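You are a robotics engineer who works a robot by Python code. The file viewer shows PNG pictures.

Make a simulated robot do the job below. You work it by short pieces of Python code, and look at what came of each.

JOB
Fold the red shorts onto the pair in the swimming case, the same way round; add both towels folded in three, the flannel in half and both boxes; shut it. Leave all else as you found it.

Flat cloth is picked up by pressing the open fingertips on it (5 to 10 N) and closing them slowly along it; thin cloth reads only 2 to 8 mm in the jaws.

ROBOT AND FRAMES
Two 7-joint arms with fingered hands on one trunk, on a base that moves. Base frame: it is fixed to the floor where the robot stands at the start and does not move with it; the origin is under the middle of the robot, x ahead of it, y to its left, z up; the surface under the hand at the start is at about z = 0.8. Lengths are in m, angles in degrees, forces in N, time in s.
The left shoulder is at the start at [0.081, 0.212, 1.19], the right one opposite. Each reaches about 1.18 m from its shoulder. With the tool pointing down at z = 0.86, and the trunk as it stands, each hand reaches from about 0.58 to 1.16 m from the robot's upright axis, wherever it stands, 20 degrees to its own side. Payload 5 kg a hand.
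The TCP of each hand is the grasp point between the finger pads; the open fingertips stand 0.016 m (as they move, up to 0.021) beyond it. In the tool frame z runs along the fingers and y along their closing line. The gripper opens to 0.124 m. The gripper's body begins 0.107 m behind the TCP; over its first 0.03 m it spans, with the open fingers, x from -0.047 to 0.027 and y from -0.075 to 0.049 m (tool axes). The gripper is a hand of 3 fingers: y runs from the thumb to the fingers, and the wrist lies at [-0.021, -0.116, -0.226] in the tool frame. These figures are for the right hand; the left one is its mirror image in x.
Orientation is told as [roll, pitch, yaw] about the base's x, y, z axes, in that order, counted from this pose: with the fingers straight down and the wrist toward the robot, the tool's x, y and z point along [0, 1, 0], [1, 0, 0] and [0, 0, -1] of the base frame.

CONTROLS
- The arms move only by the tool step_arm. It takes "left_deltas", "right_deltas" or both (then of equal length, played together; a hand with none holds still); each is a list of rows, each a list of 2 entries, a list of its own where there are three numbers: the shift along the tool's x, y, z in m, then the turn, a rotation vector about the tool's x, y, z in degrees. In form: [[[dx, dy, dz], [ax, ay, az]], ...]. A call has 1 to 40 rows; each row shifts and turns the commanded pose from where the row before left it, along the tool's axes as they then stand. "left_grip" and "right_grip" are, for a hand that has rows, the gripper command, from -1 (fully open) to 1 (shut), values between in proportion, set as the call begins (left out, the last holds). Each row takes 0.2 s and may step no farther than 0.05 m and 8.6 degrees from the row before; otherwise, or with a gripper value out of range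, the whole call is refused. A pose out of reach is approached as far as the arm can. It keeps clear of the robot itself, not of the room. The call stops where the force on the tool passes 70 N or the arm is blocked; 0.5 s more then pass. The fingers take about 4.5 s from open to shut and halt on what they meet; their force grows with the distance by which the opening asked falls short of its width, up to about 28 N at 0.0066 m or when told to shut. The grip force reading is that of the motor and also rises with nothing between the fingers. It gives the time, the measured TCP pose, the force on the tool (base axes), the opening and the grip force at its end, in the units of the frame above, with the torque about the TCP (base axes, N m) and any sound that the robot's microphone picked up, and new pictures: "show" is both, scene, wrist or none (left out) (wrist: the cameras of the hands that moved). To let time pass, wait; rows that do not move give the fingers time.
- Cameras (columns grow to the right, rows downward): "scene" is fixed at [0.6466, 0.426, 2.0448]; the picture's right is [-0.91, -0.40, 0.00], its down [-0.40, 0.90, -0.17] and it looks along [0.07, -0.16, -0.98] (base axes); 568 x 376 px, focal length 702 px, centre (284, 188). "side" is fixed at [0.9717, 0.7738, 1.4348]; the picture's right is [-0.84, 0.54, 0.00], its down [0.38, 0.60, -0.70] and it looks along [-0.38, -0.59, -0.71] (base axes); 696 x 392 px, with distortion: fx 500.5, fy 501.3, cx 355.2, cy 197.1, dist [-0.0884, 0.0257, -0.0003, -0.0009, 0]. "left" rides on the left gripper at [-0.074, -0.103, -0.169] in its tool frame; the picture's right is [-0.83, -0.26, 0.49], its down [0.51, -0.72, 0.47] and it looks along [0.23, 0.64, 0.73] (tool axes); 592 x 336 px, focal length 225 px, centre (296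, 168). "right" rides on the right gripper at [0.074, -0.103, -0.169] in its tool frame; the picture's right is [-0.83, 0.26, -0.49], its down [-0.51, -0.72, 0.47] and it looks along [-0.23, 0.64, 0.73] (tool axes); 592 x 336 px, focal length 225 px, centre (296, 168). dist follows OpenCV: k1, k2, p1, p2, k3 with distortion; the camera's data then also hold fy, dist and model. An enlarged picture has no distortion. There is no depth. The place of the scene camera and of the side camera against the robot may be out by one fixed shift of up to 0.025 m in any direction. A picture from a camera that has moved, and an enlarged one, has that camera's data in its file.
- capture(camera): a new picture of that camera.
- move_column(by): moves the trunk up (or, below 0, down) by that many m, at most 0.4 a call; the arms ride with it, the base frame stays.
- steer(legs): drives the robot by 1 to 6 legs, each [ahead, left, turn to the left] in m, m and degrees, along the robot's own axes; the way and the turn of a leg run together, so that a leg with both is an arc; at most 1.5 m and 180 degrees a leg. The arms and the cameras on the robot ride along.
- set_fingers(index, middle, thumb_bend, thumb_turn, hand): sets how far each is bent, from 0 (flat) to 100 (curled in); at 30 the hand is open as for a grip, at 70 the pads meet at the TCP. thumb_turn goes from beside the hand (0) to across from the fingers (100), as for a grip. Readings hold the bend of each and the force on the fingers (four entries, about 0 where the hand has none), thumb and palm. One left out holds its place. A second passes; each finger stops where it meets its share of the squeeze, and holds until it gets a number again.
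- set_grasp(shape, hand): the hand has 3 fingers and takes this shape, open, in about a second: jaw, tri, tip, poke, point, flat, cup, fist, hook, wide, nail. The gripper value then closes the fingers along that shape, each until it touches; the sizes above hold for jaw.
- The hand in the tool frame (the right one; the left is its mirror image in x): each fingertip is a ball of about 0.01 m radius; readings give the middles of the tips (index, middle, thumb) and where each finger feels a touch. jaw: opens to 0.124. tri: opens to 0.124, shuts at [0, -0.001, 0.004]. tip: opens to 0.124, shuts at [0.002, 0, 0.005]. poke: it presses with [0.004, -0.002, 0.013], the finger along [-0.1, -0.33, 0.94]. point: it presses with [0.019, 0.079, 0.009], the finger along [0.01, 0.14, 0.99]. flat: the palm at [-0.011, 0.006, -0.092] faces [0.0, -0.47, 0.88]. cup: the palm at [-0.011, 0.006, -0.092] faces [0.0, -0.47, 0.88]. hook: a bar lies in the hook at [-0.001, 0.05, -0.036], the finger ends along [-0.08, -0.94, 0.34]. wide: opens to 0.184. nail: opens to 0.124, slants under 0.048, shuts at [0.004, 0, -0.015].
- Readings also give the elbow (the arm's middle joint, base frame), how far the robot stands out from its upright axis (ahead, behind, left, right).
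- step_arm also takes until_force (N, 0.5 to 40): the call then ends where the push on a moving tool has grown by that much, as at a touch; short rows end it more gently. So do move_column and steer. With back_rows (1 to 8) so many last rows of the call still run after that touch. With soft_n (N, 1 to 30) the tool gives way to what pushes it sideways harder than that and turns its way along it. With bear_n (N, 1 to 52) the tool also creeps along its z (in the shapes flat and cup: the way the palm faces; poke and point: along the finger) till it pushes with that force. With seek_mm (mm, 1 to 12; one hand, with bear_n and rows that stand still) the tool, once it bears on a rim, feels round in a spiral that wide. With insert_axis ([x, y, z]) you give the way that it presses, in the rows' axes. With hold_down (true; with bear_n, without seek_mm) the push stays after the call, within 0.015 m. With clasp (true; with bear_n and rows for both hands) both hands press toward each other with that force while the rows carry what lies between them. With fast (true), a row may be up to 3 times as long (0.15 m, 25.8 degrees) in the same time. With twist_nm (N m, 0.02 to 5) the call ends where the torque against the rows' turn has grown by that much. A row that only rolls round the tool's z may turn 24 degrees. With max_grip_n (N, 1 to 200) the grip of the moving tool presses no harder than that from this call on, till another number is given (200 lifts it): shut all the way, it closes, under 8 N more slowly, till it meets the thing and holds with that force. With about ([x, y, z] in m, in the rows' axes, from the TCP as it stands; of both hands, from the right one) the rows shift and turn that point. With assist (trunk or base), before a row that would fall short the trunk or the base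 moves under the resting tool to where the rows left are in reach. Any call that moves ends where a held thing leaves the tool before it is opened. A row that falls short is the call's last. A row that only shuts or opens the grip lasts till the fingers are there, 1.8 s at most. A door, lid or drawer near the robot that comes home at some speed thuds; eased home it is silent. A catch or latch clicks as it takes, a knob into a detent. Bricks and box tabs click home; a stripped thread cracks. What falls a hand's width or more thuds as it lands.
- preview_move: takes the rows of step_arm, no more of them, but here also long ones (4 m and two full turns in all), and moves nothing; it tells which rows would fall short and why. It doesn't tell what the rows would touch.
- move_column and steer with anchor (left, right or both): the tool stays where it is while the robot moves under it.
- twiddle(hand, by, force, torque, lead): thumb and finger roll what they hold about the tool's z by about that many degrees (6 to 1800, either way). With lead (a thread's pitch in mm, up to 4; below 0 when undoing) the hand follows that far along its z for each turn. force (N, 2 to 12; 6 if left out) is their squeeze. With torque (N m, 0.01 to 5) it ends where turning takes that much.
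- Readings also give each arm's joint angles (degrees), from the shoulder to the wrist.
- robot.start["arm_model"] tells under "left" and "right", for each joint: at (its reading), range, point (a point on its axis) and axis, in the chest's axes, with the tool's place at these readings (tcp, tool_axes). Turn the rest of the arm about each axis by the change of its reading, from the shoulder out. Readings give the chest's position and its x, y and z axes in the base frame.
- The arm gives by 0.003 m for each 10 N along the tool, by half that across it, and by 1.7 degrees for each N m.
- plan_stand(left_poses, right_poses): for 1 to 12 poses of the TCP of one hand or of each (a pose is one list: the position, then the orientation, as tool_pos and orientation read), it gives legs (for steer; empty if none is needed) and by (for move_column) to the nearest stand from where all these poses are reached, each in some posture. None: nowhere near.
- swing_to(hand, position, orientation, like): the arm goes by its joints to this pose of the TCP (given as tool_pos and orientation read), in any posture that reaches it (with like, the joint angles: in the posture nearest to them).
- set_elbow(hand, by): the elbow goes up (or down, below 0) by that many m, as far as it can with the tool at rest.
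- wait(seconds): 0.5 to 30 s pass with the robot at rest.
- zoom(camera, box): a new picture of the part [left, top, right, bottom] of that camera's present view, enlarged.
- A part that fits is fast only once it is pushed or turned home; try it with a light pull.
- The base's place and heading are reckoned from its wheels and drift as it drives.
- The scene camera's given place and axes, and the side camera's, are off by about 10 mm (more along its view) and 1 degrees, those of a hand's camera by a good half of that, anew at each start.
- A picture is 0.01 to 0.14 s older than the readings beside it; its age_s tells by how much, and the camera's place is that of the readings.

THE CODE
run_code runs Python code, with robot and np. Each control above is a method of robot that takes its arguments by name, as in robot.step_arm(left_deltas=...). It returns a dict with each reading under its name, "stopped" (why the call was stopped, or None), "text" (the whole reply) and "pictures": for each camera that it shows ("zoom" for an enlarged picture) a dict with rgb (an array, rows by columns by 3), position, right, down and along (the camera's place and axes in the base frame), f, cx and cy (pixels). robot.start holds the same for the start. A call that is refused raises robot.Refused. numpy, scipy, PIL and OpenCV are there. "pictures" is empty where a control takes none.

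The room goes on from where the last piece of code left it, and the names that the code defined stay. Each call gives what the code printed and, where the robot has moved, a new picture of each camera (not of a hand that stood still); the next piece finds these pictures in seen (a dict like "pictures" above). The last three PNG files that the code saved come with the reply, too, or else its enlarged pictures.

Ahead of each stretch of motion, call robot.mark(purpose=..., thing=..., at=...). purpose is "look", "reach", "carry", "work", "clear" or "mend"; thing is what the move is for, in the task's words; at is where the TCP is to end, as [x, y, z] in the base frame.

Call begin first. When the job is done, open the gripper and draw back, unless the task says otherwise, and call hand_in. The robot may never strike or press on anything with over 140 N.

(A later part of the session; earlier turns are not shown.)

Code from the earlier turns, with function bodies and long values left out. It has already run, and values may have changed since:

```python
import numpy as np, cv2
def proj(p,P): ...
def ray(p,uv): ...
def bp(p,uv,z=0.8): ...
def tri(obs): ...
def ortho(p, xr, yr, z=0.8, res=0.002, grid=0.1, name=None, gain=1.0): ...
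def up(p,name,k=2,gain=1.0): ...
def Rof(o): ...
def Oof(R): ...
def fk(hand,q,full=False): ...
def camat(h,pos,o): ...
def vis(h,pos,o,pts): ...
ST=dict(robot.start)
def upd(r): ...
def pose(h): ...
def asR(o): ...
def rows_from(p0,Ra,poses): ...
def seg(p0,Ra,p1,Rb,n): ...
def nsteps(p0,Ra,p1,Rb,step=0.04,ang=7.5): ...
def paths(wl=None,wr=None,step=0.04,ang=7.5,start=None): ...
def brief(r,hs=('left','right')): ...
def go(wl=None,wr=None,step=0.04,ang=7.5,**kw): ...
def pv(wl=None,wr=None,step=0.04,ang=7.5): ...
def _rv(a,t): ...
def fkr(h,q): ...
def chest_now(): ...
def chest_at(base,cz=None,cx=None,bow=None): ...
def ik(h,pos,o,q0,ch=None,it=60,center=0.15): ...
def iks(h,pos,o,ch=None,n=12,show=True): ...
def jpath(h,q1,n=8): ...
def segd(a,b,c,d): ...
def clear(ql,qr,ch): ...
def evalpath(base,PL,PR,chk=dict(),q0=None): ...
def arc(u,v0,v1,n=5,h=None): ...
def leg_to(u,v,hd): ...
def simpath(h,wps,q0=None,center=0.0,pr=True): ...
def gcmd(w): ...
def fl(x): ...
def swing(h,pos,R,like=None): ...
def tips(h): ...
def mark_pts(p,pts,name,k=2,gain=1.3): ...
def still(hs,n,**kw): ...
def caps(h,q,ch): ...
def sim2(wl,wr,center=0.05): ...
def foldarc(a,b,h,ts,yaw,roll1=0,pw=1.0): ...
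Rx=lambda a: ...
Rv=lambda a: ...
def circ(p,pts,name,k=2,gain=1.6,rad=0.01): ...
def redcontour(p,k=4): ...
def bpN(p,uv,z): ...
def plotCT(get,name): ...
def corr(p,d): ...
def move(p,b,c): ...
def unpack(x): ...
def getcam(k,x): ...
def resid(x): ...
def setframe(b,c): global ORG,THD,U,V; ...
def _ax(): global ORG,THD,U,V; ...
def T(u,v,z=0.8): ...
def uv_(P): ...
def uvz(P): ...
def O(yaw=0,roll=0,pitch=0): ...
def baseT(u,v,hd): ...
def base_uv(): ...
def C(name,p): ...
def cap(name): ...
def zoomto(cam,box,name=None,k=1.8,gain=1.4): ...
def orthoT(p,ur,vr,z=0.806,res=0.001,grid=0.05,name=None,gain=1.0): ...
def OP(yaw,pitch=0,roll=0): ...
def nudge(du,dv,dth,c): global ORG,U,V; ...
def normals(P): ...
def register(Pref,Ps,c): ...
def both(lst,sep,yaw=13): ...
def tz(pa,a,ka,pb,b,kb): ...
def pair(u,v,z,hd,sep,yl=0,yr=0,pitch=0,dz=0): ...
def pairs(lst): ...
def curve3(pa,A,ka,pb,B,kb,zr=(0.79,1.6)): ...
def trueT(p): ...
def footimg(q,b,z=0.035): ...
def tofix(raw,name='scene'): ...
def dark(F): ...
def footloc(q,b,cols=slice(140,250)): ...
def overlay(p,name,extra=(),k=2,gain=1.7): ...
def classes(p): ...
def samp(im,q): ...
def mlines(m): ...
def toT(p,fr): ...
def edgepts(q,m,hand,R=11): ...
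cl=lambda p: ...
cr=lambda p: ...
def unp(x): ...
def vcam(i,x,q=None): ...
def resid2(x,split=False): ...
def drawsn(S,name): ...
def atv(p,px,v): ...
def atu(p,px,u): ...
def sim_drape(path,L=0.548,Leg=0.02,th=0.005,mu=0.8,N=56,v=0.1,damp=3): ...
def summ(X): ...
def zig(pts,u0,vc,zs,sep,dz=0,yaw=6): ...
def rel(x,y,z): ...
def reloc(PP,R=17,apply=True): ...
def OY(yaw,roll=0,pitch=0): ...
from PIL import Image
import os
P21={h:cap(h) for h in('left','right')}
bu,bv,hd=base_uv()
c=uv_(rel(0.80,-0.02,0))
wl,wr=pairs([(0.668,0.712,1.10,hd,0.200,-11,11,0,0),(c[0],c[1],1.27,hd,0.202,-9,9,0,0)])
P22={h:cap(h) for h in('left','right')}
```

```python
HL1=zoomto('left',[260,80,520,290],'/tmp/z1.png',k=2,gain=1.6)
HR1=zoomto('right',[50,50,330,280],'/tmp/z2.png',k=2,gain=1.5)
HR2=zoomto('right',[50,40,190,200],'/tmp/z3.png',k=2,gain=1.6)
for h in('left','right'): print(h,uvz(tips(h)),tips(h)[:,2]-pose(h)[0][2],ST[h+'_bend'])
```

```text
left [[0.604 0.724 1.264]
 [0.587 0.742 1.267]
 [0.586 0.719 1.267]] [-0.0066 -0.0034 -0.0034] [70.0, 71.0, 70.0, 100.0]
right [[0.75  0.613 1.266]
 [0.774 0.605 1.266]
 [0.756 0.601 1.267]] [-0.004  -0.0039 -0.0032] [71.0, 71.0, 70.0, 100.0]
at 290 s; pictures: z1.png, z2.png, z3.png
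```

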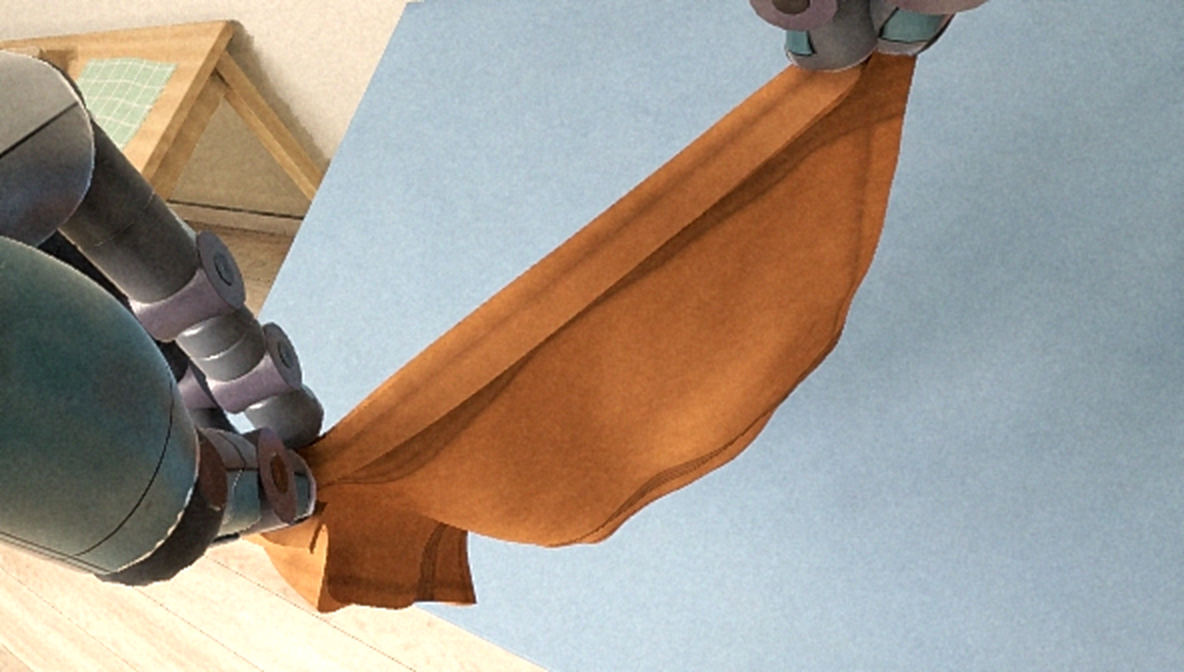

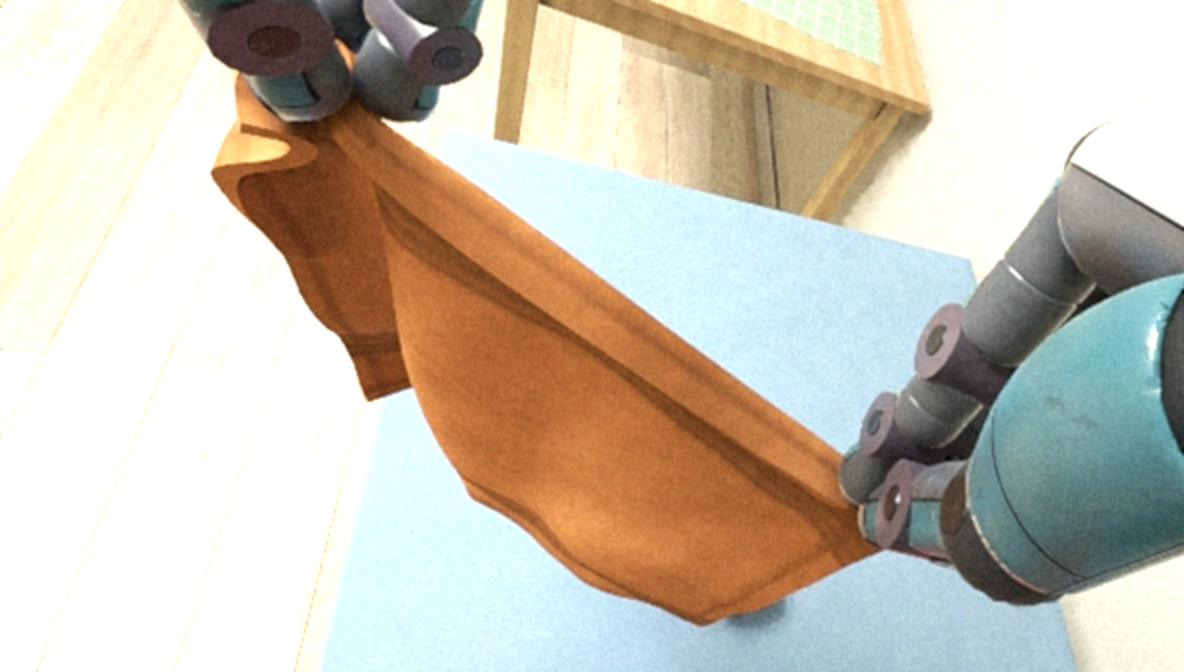

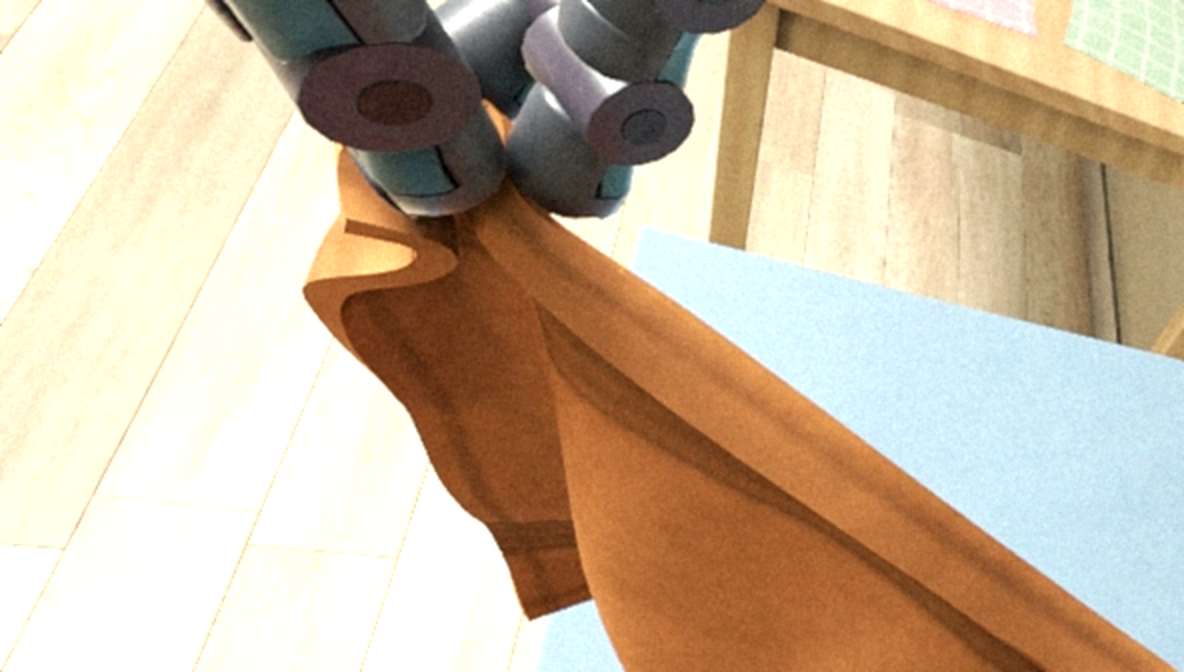

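```python
lg=leg_to(0.19,-0.19,-3); print(lg)
robot.mark(purpose='carry',thing='flannel',at=fl(T(0.99,-0.15,1.27)))
r=upd(robot.steer(legs=[lg])); brief(r); print(base_uv())
P23={h:cap(h) for h in('left','right')}
x=reloc(P23,R=14)
overlay(P23['left'],'/tmp/ov1.png'); overlay(P23['right'],'/tmp/ov2.png')
S23=zoomto('side',[0,0,260,200],'/tmp/a_s.png',k=1.5)
print(base_uv(),uvz(pose('left')[0]),uvz(pose('right')[0]))
```

```text
[-0.10301897559412039, -0.2026148585951306, -57.493576996138]
t 292.7 stopped: None
  left [1.0213, -0.0029, 1.2707] uv [ 0.997 -0.168] [0.1, 0.2, -3.6] F [-0.1, 0.1, -0.3] w 0.0 g 28.2 elb [0.6109, 0.3361, 1.391] q [100.8, 34.9, -77.2, 91.1, 64.7, -78.4, 47.1]
  right [1.0385, -0.2055, 1.2703] uv [ 0.981 -0.371] [-0.1, 0.0, 14.3] F [-0.1, 0.2, -0.4] w 0.0 g 27.9 elb [0.6939, -0.5561, 1.273] q [82.6, 31.6, -49.3, 92.4, 50.9, -92.2, 35.2]
  base [0.2308, -0.1568, 5.4] chest [0.2238, -0.1577, 1.3742]
[ 0.192 -0.19  -4.106]
reloc [0.0019 0.0044 0.6745] cost 11.15 [{'tb': 7, 'rl': 3, 'rr': 2, 'lt': 3, 'lr': 1}, {'tb': 1, 'll': 1}]
[ 0.194 -0.185 -3.432] [ 0.999 -0.155  1.271] [ 0.985 -0.357  1.27 ]
at 294 s; pictures: scene, right, left, side, ov1.png, ov2.png, a_s.png
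```

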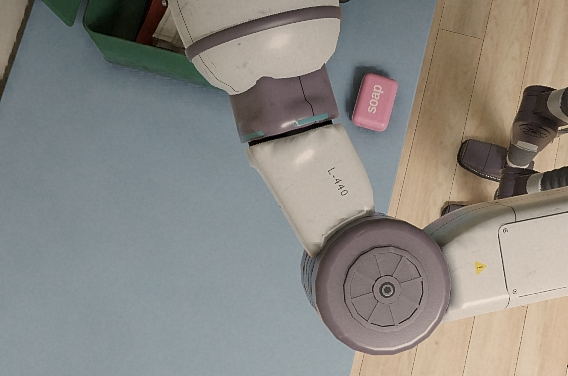

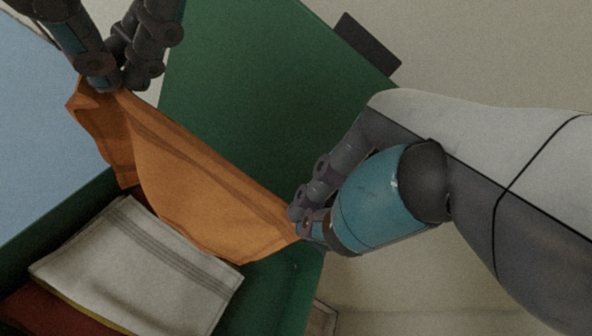

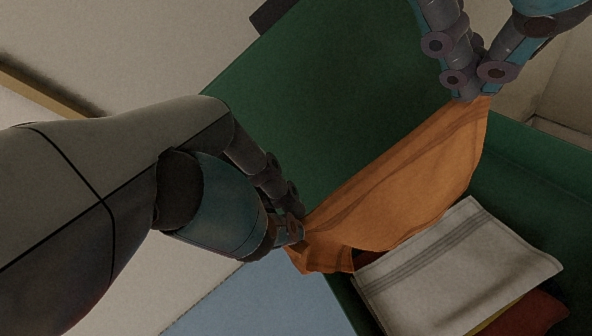

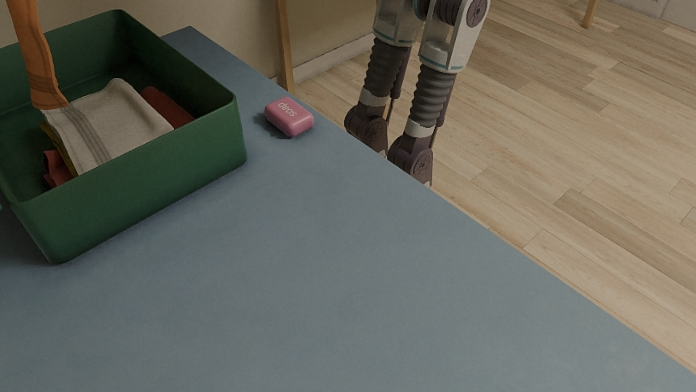

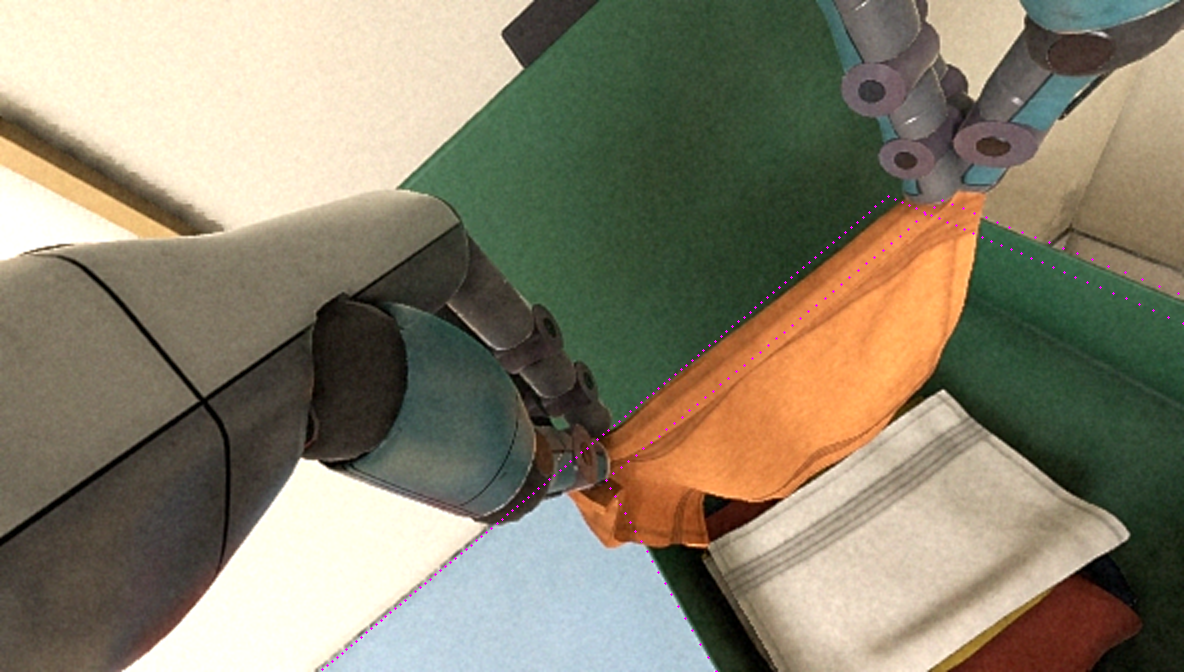

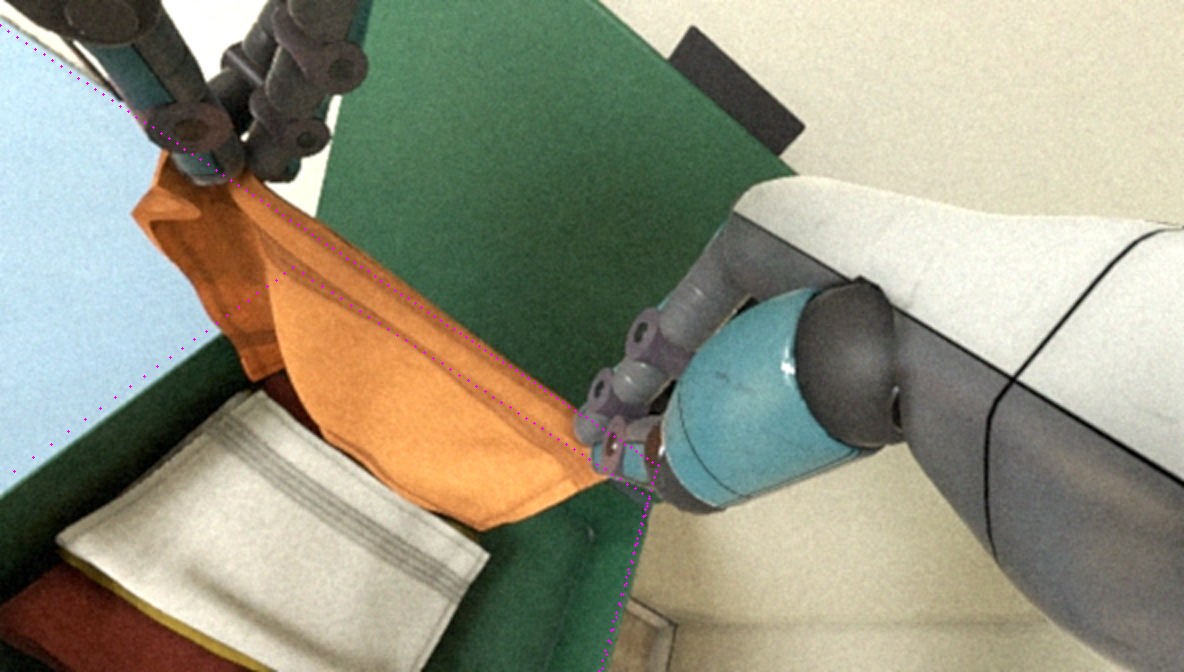

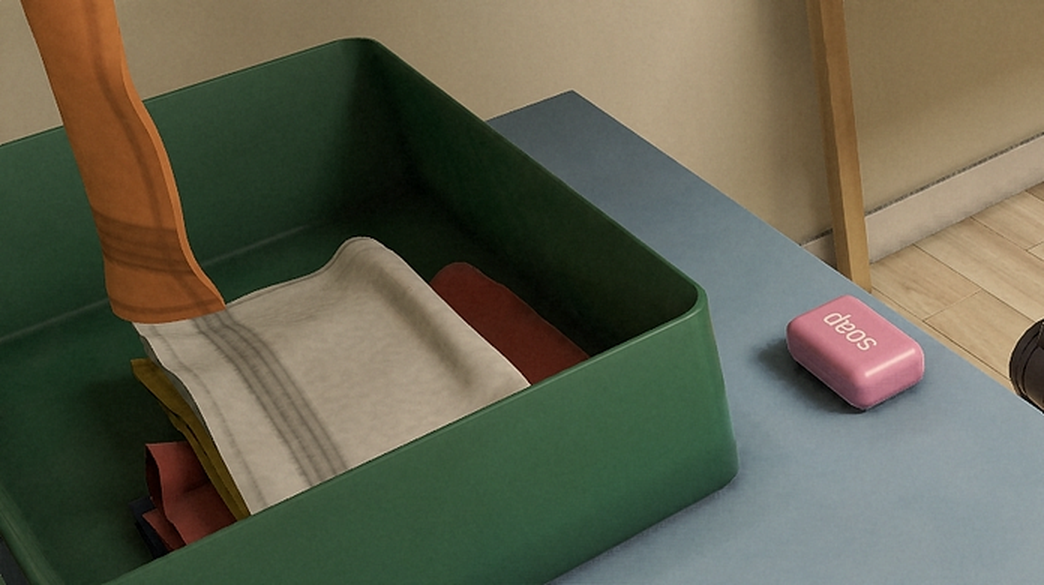

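```python
L_f=zoomto('left',[260,80,520,290],'/tmp/z1.png',k=2,gain=1.9)
R_f=zoomto('right',[50,50,330,280],'/tmp/z2.png',k=2,gain=1.6)
print('BL L-R',tz(P23['left'],(707,545),2,P23['right'],(252,380),2))
print('BL L-S',tz(P23['left'],(707,545),2,S23,(226,306),1.5))
print('BL R-S',tz(P23['right'],(252,380),2,S23,(226,306),1.5))
print('towel far right L-R',tz(P23['left'],(944,391),2,P23['right'],(489,555),2))
a=[]
for i,(p,g) in enumerate([(P23['left'],1.8),(P23['right'],1.5)]):
    orthoT(p,(0.76,1.16),(-0.48,-0.04),z=0.885,res=0.0006,name='/tmp/t%d.png'%i,gain=g); a.append(np.array(Image.open('/tmp/t%d.png'%i).convert('RGB'))); os.remove('/tmp/t%d.png'%i)
Image.fromarray(np.hstack(a)).save('/tmp/fl_o.png')
```

```text
BL L-R (array([ 1.026, -0.121,  0.93 ]), [0.0019, 0.0019])
BL L-S (array([ 1.002, -0.136,  1.017]), [0.0017, 0.0017])
BL R-S (array([ 1.003, -0.148,  1.011]), [0.001, 0.001])
towel far right L-R (array([ 1.029, -0.442,  0.81 ]), [0.0005, 0.0005])
at 295 s; pictures: z1.png, z2.png, fl_o.png
```

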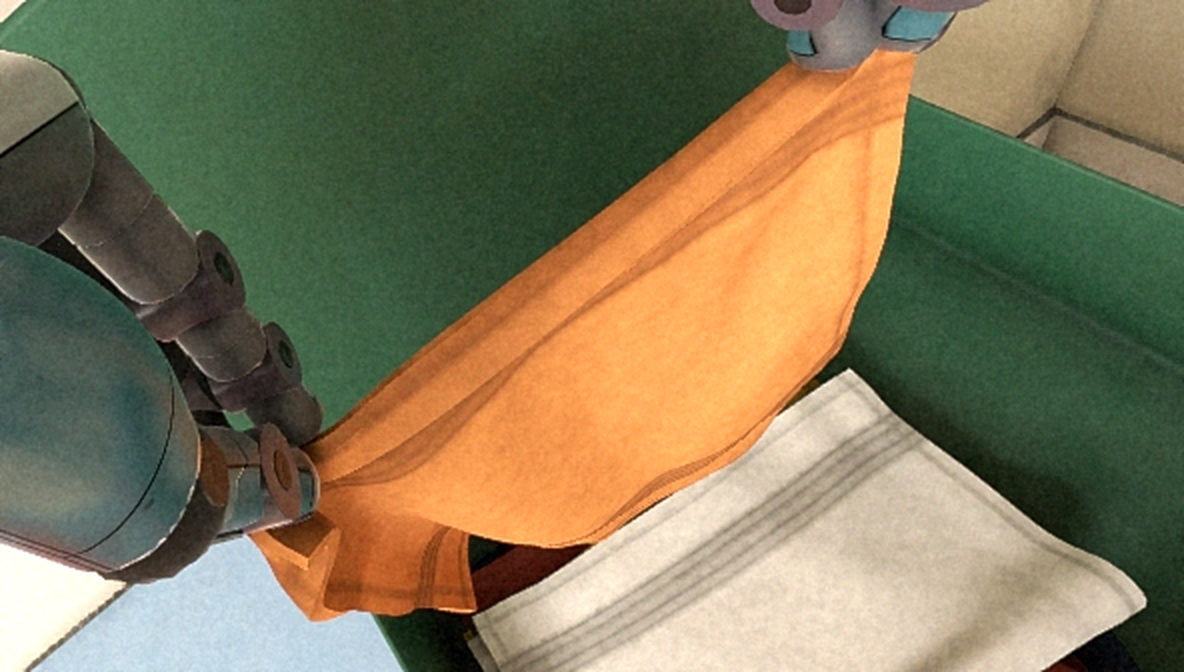

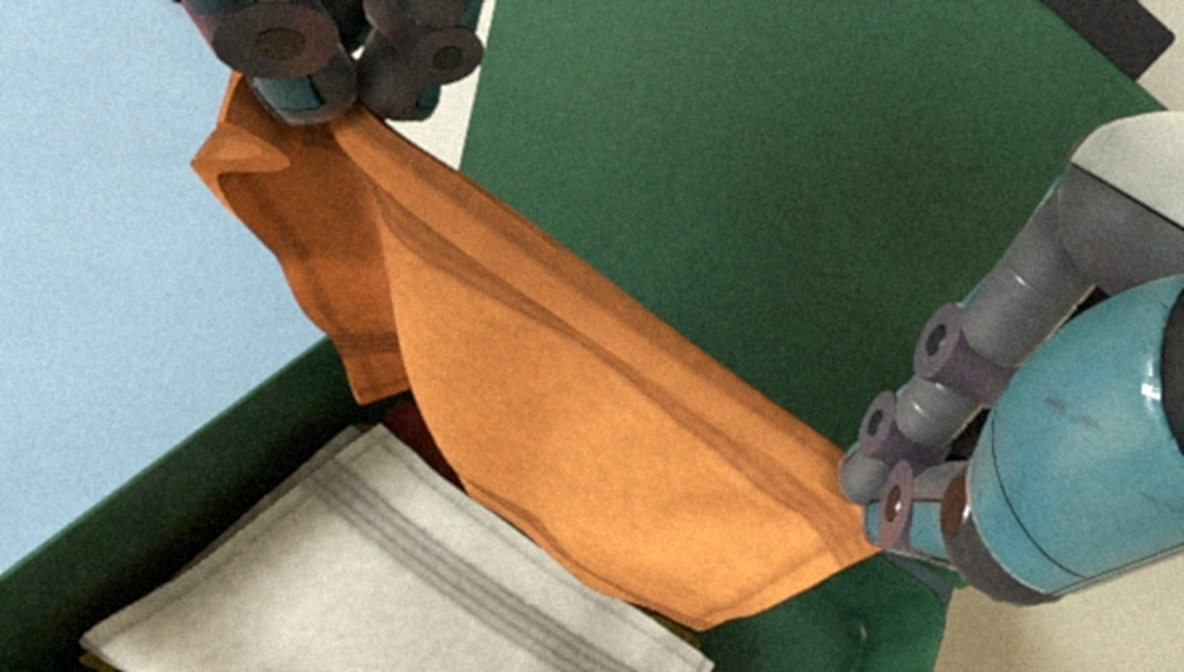

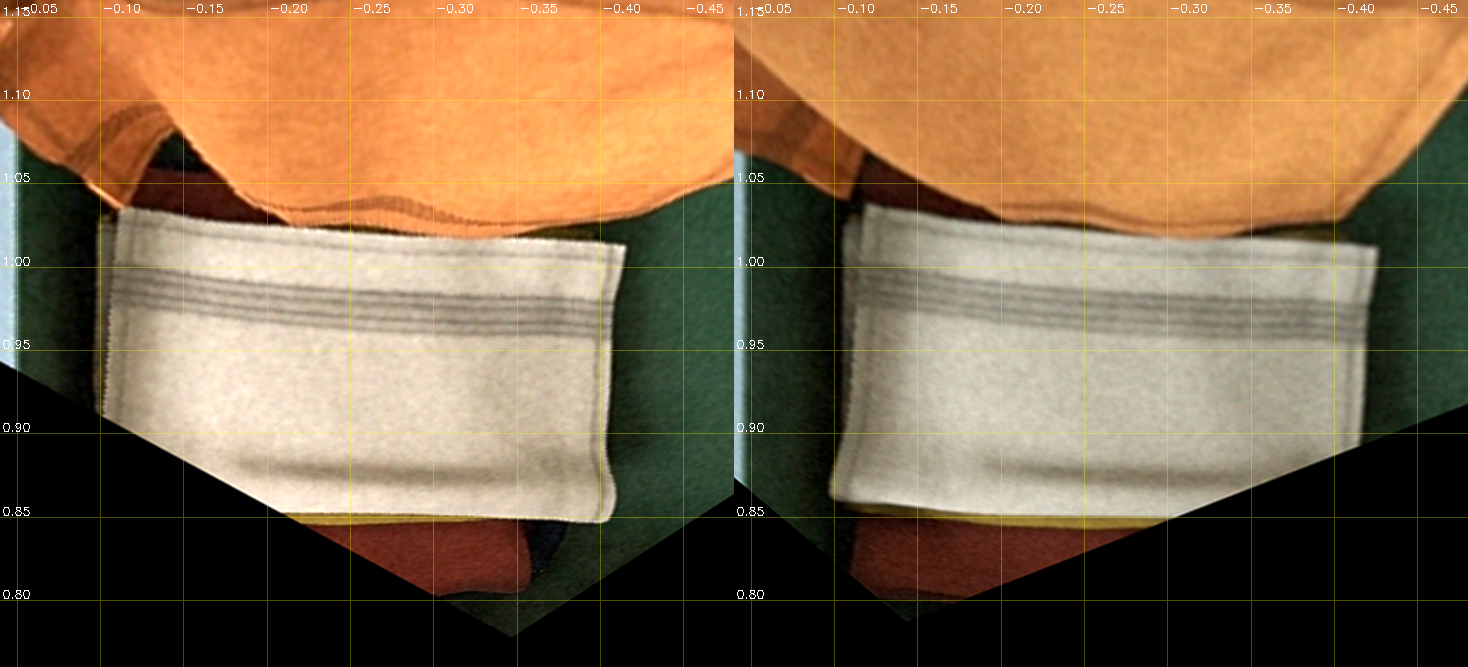

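```python
nudge(0.008,0.005,0,base_uv()[:2])
S23=zoomto('side',[0,0,130,130],'/tmp/a_s.png',k=2)
a=[]
for i,(p,g) in enumerate([(L_f,1.8),(R_f,1.5),(S23,1.5)]):
    orthoT(p,(0.94,1.10),(-0.42,-0.08),z=1.014,res=0.0004,name='/tmp/t%d.png'%i,gain=g,grid=0.02); a.append(np.array(Image.open('/tmp/t%d.png'%i).convert('RGB'))); os.remove('/tmp/t%d.png'%i)
Image.fromarray(np.vstack(a)).save('/tmp/fl_o.png')
```

```text
at 295 s; pictures: a_s.png, fl_o.png
```

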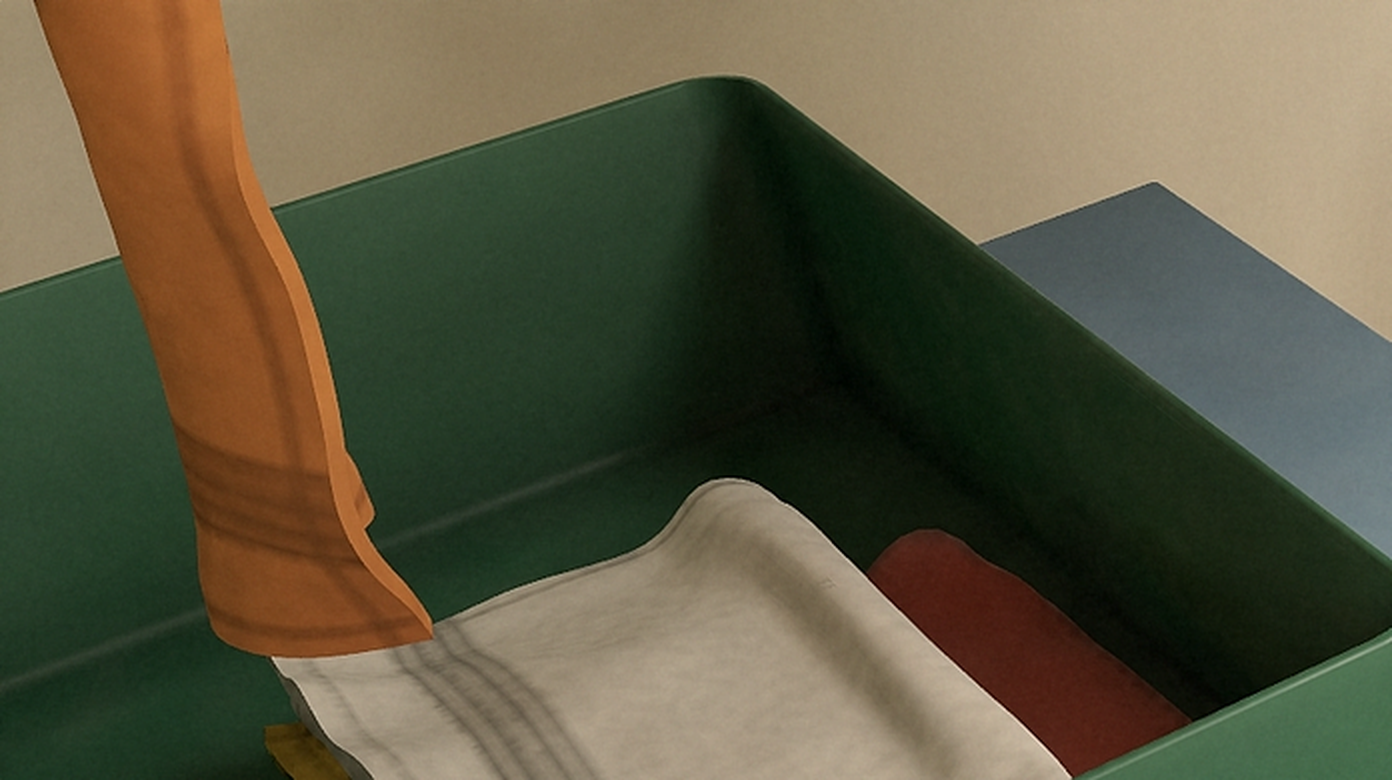

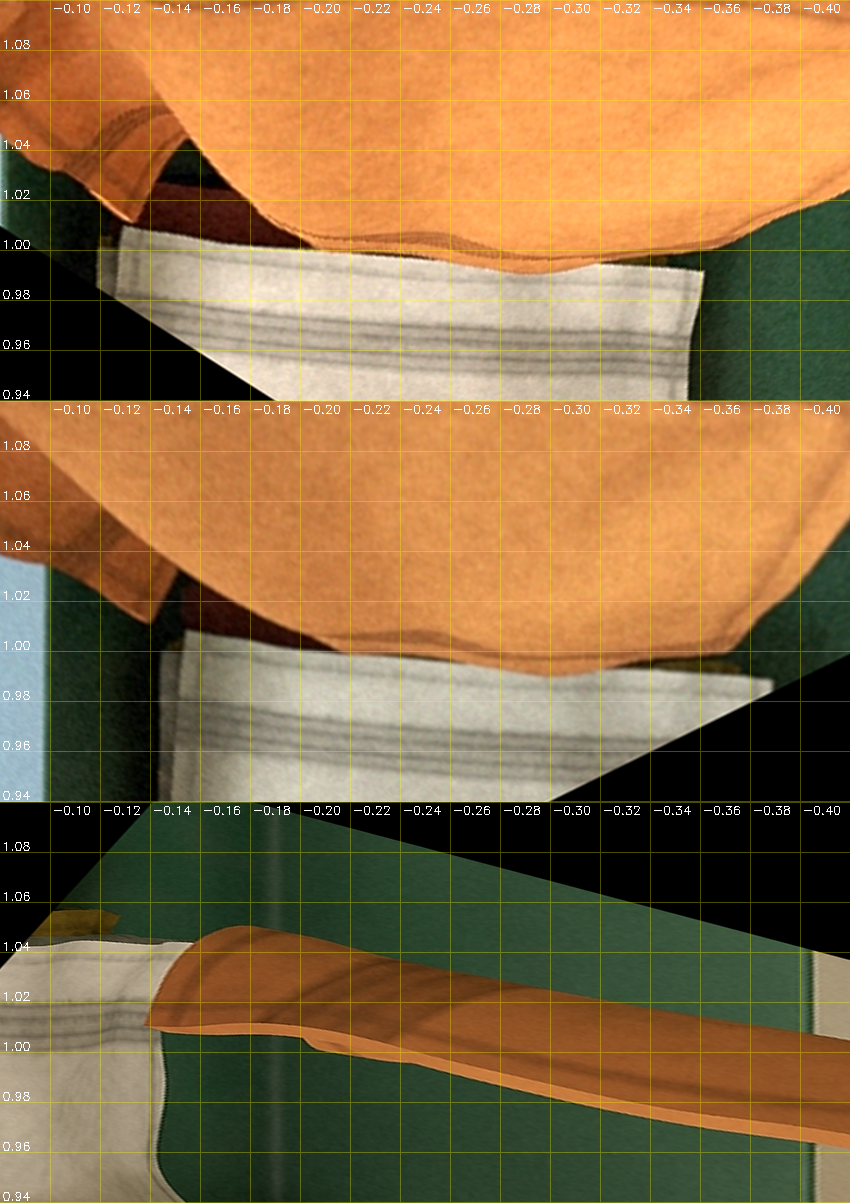

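```python
import time
def showsim(paths_,L,name,Legs=(0.018,0.026)):
    im=np.full((330*len(paths_),520*len(Legs),3),255,np.uint8)
    for i,pth in enumerate(paths_):
        for j,Leg in enumerate(Legs):
            t=time.time(); sn=sim_drape(pth,L=L,Leg=Leg,th=0.006,N=32,v=0.15)
            for k,X in enumerate(sn):
                pts=np.c_[520*j+130+X[:,0]*1100,330*i+315-X[:,1]*1100].astype(np.int32)
                cv2.polylines(im,[pts],False,[(200,0,0),(0,150,0),(0,0,220),(200,120,0),(150,0,150),(0,0,0),(0,150,150)][k%7],1,cv2.LINE_AA)
            X=sn[-1]; print(i,Leg,'hem',[round(s[-1,0],3) for s in sn],'fold',round(X[:,0].max(),3),'top',np.round(X[0],3),round(time.time()-t,1))
    Image.fromarray(im).save(name)
Lf=0.256
p1=[(-0.03,Lf+0.003),(0.045,Lf-0.02),(0.137,Lf-0.088),(0.125,Lf-0.122),(0.075,0.08),(0.018,0.038)]
p2=[(-0.03,Lf+0.003),(0.055,Lf-0.025),(0.142,Lf-0.095),(0.130,Lf-0.128),(0.075,0.075),(0.018,0.038)]
showsim([p1,p2],Lf,'/tmp/sim.png')
```

```text
0 0.018 hem [np.float64(-0.01), np.float64(-0.001), np.float64(-0.001), np.float64(-0.001), np.float64(-0.001)] fold 0.129 top [0.018 0.038] 0.7
0 0.026 hem [np.float64(-0.015), np.float64(-0.004), np.float64(-0.004), np.float64(-0.004), np.float64(-0.004)] fold 0.122 top [0.018 0.038] 0.6
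1 0.018 hem [np.float64(-0.002), np.float64(0.001), np.float64(0.001), np.float64(0.001), np.float64(0.001)] fold 0.129 top [0.018 0.038] 0.6
1 0.026 hem [np.float64(-0.008), np.float64(-0.004), np.float64(-0.004), np.float64(-0.004), np.float64(-0.004)] fold 0.123 top [0.018 0.038] 0.6
at 295 s; pictures: sim.png
```

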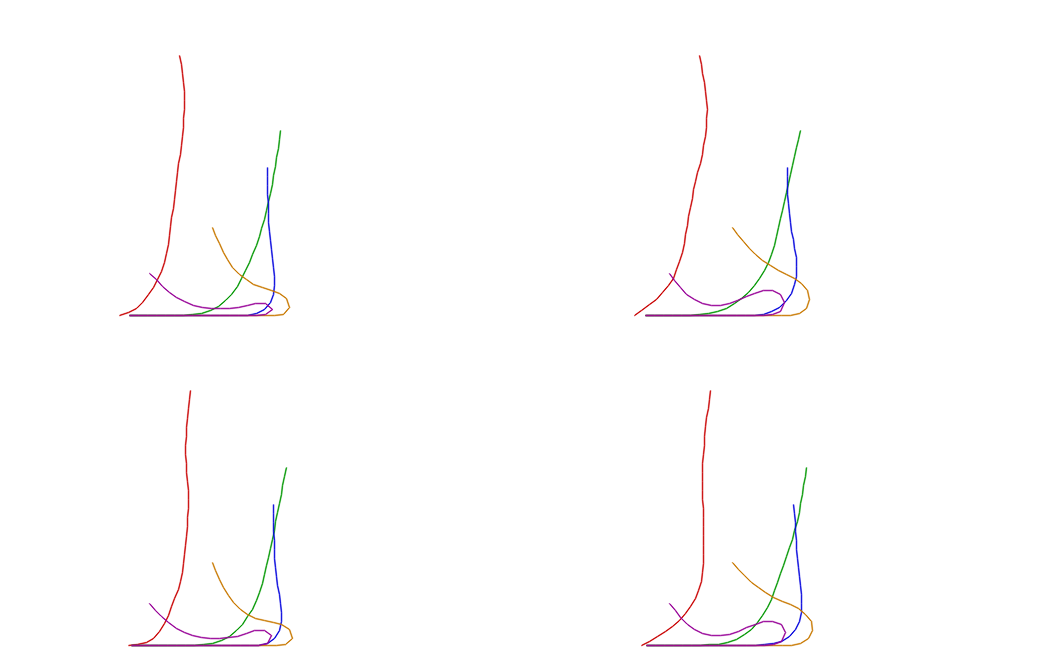

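```python
zs=0.888; Lf=0.256; vc=-0.260; sp=0.202
wl,wr=pairs([(0.88,vc,zs+Lf+0.055,-3,sp,-9,9,0,0),(0.845,vc,zs+Lf+0.018,-3,sp,-9,9,0,0),(0.86,vc,zs+Lf-0.002,-3,sp,-9,9,0,0),(0.955,vc,zs+Lf-0.034,-3,sp,-9,9,0,0)])
sim2(wl,wr)
robot.mark(purpose='work',thing='flannel',at=fl(wl[-1][0]))
r=go(wl,wr,step=0.011)
P24={h:cap(h) for h in('left','right')}
a=[]
for i,(p,g) in enumerate([(P24['left'],1.8),(P24['right'],1.5)]):
    orthoT(p,(0.80,1.10),(-0.46,-0.06),z=0.893,res=0.0006,name='/tmp/t%d.png'%i,gain=g); a.append(np.array(Image.open('/tmp/t%d.png'%i).convert('RGB'))); os.remove('/tmp/t%d.png'%i)
Image.fromarray(np.hstack(a)).save('/tmp/fl_o.png')
Image.fromarray(np.clip(np.vstack([P24['left']['rgb'],P24['right']['rgb']])*1.6,0,255).astype(np.uint8)).resize((1184,1344),Image.LANCZOS).save('/tmp/a_h.png')
S24=zoomto('side',[20,20,220,180],'/tmp/a_s.png',k=1.6)
```

```text
L [ 97.  42. -80. 113.  59. -81.  63.] e0.000 m31 [0.63 0.3 ] 1.36 | R [ 75.  44. -52. 114.  53. -91.  47.] e0.000 m24 [ 0.53 -0.72] 1.24 clr 0.038
L [ 95.  43. -82. 118.  55. -81.  68.] e0.000 m26 [0.62 0.31] 1.35 | R [ 72.  47. -55. 120.  51. -88.  51.] e0.000 m24 [ 0.5  -0.74] 1.23 clr 0.038
L [ 93.  43. -83. 116.  54. -79.  67.] e0.000 m28 [0.62 0.31] 1.34 | R [ 72.  47. -57. 117.  50. -86.  50.] e0.000 m27 [ 0.5  -0.74] 1.23 clr 0.038
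L [ 92.  38. -84. 101.  53. -71.  58.] e0.000 m43 [0.64 0.27] 1.32 | R [ 74.  41. -60. 102.  48. -79.  43.] e0.000 m36 [ 0.54 -0.7 ] 1.23 clr 0.038
t 302.1 stopped: None
  left [0.9773, -0.0213, 1.1101] uv [ 0.961 -0.161] [0.2, 0.1, -3.1] F [0.4, 0.2, -0.3] w 0.0 g 28.2 elb [0.592, 0.355, 1.3161] q [90.4, 38.0, -82.8, 100.8, 53.0, -72.0, 57.9]
  right [0.9975, -0.2216, 1.1094] uv [ 0.95  -0.362] [0.3, -0.1, 14.9] F [-0.2, -0.1, -0.5] w 0.0 g 27.7 elb [0.6358, -0.6041, 1.1842] q [67.7, 37.5, -51.1, 101.9, 44.4, -82.9, 39.1]
  base [0.2308, -0.1571, 5.4] chest [0.2235, -0.1592, 1.3743]
   ["left joints allow a turn about the tool's z of: [200.0, -130.0]", "right joints allow a turn about the tool's z of: [140.0, -200.0]"]
at 303 s; pictures: scene, right, left, side, fl_o.png, a_h.png, a_s.png
```

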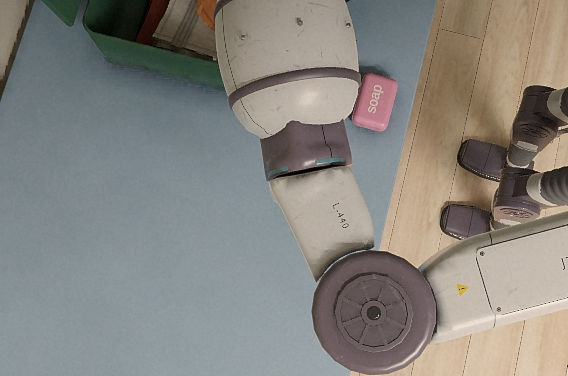

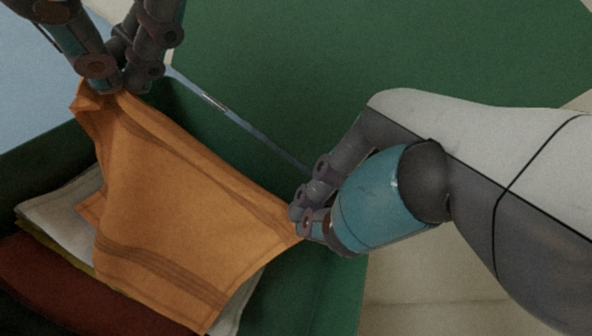

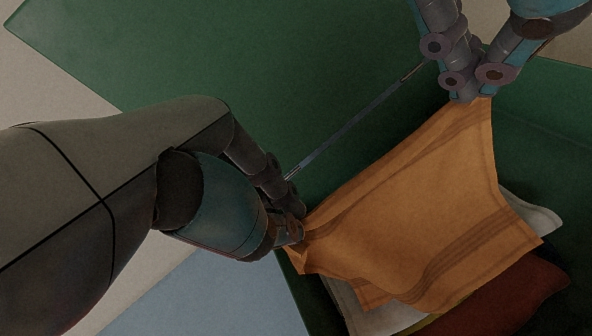

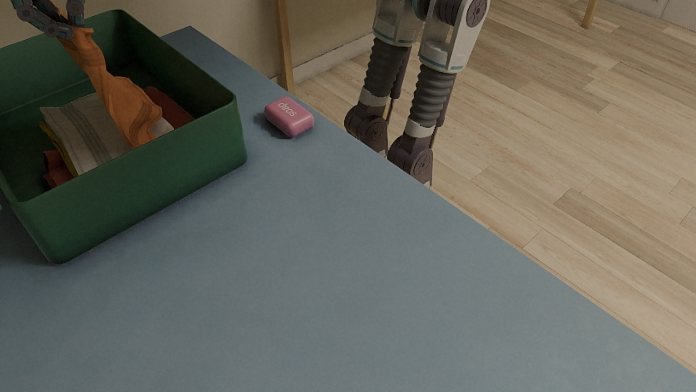

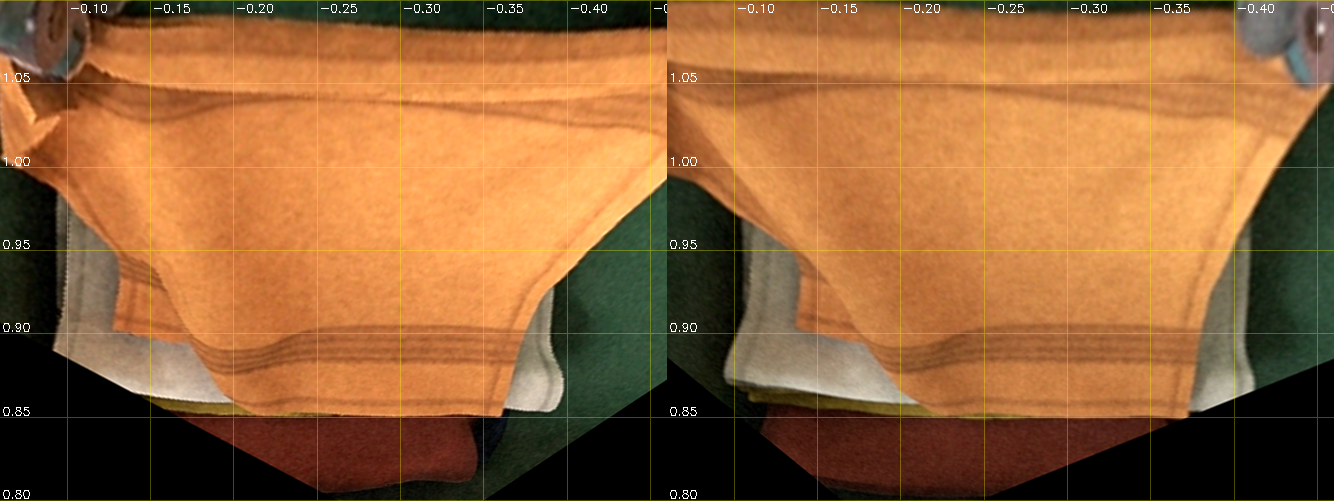

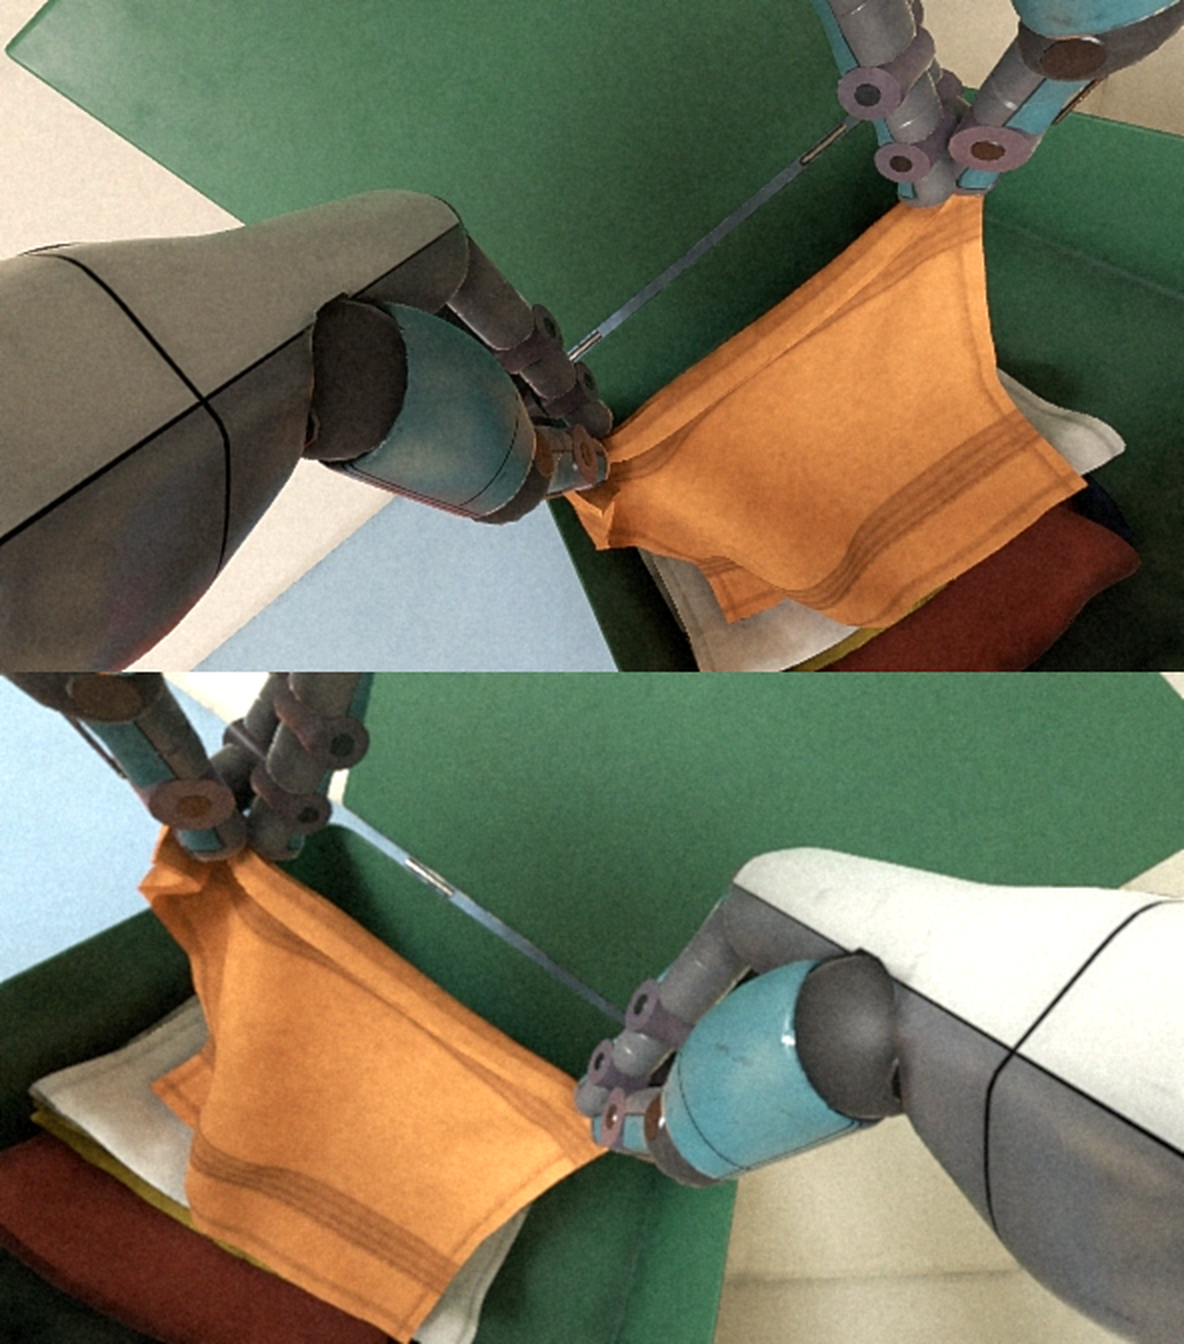

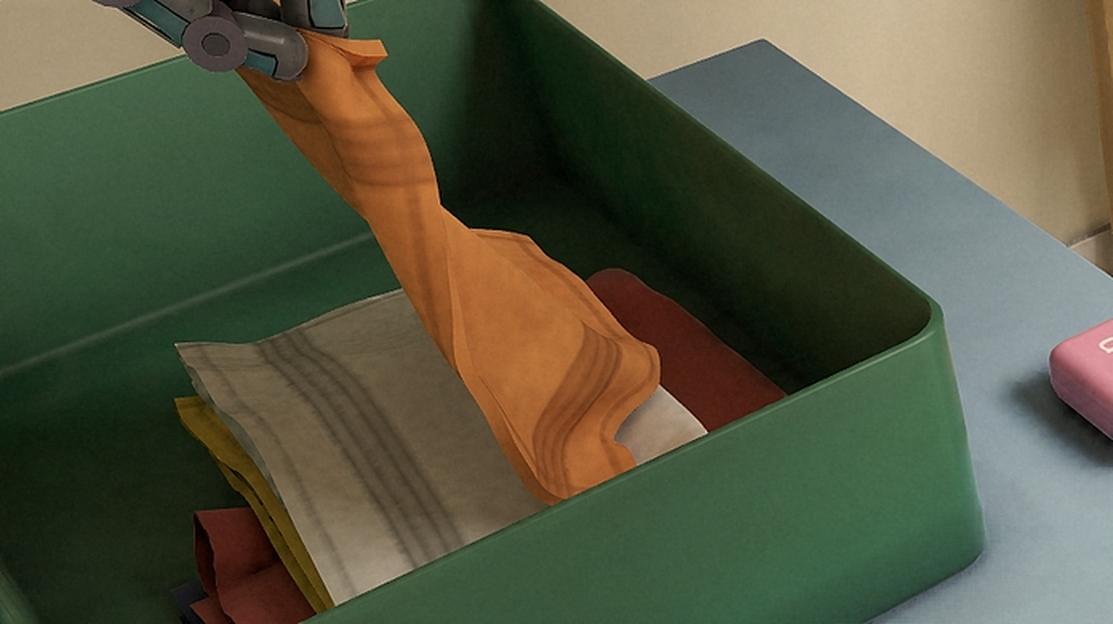

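```python
def look3(z=0.893,ur=(0.80,1.10),vr=(-0.46,-0.06),box=[20,20,220,180]):
    P={h:cap(h) for h in('left','right')}; a=[]
    for i,(p,g) in enumerate([(P['left'],1.8),(P['right'],1.5)]):
        orthoT(p,ur,vr,z=z,res=0.0006,name='/tmp/t%d.png'%i,gain=g); a.append(np.array(Image.open('/tmp/t%d.png'%i).convert('RGB'))); os.remove('/tmp/t%d.png'%i)
    Image.fromarray(np.hstack(a)).save('/tmp/fl_o.png')
    Image.fromarray(np.clip(np.vstack([P['left']['rgb'],P['right']['rgb']])*1.6,0,255).astype(np.uint8)).resize((1184,1344),Image.LANCZOS).save('/tmp/a_h.png')
    P['side']=zoomto('side',box,'/tmp/a_s.png',k=1.6); return P
wl,wr=pairs([(1.012,vc-0.028,zs+Lf-0.040,-3,sp,-9,9,0,-0.004)])
robot.mark(purpose='work',thing='flannel',at=fl(wl[-1][0]))
r=go(wl,wr,step=0.009)
P25=look3()
```

```text
t 306.1 stopped: None
  left [1.0379, -0.0382, 1.0996] uv [ 1.018 -0.187] [0.0, -0.4, -3.0] F [-0.3, -0.1, -0.8] w 0.0 g 27.7 elb [0.6211, 0.315, 1.3112] q [90.5, 32.1, -83.0, 89.9, 53.2, -68.5, 54.0]
  right [1.0576, -0.2401, 1.1071] uv [ 1.007 -0.39 ] [-0.2, -0.1, 14.9] F [0.1, -0.3, -0.3] w 0.0 g 27.9 elb [0.6518, -0.5878, 1.197] q [70.7, 35.4, -51.7, 91.6, 45.7, -78.7, 32.9]
  base [0.2308, -0.1572, 5.4] chest [0.2238, -0.1593, 1.3738]
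   ["left joints allow a turn about the tool's z of: [140.0, -150.0]", "right joints allow a turn about the tool's z of: [160.0, -140.0]"]
at 306 s; pictures: scene, right, left, side, fl_o.png, a_h.png, a_s.png
```

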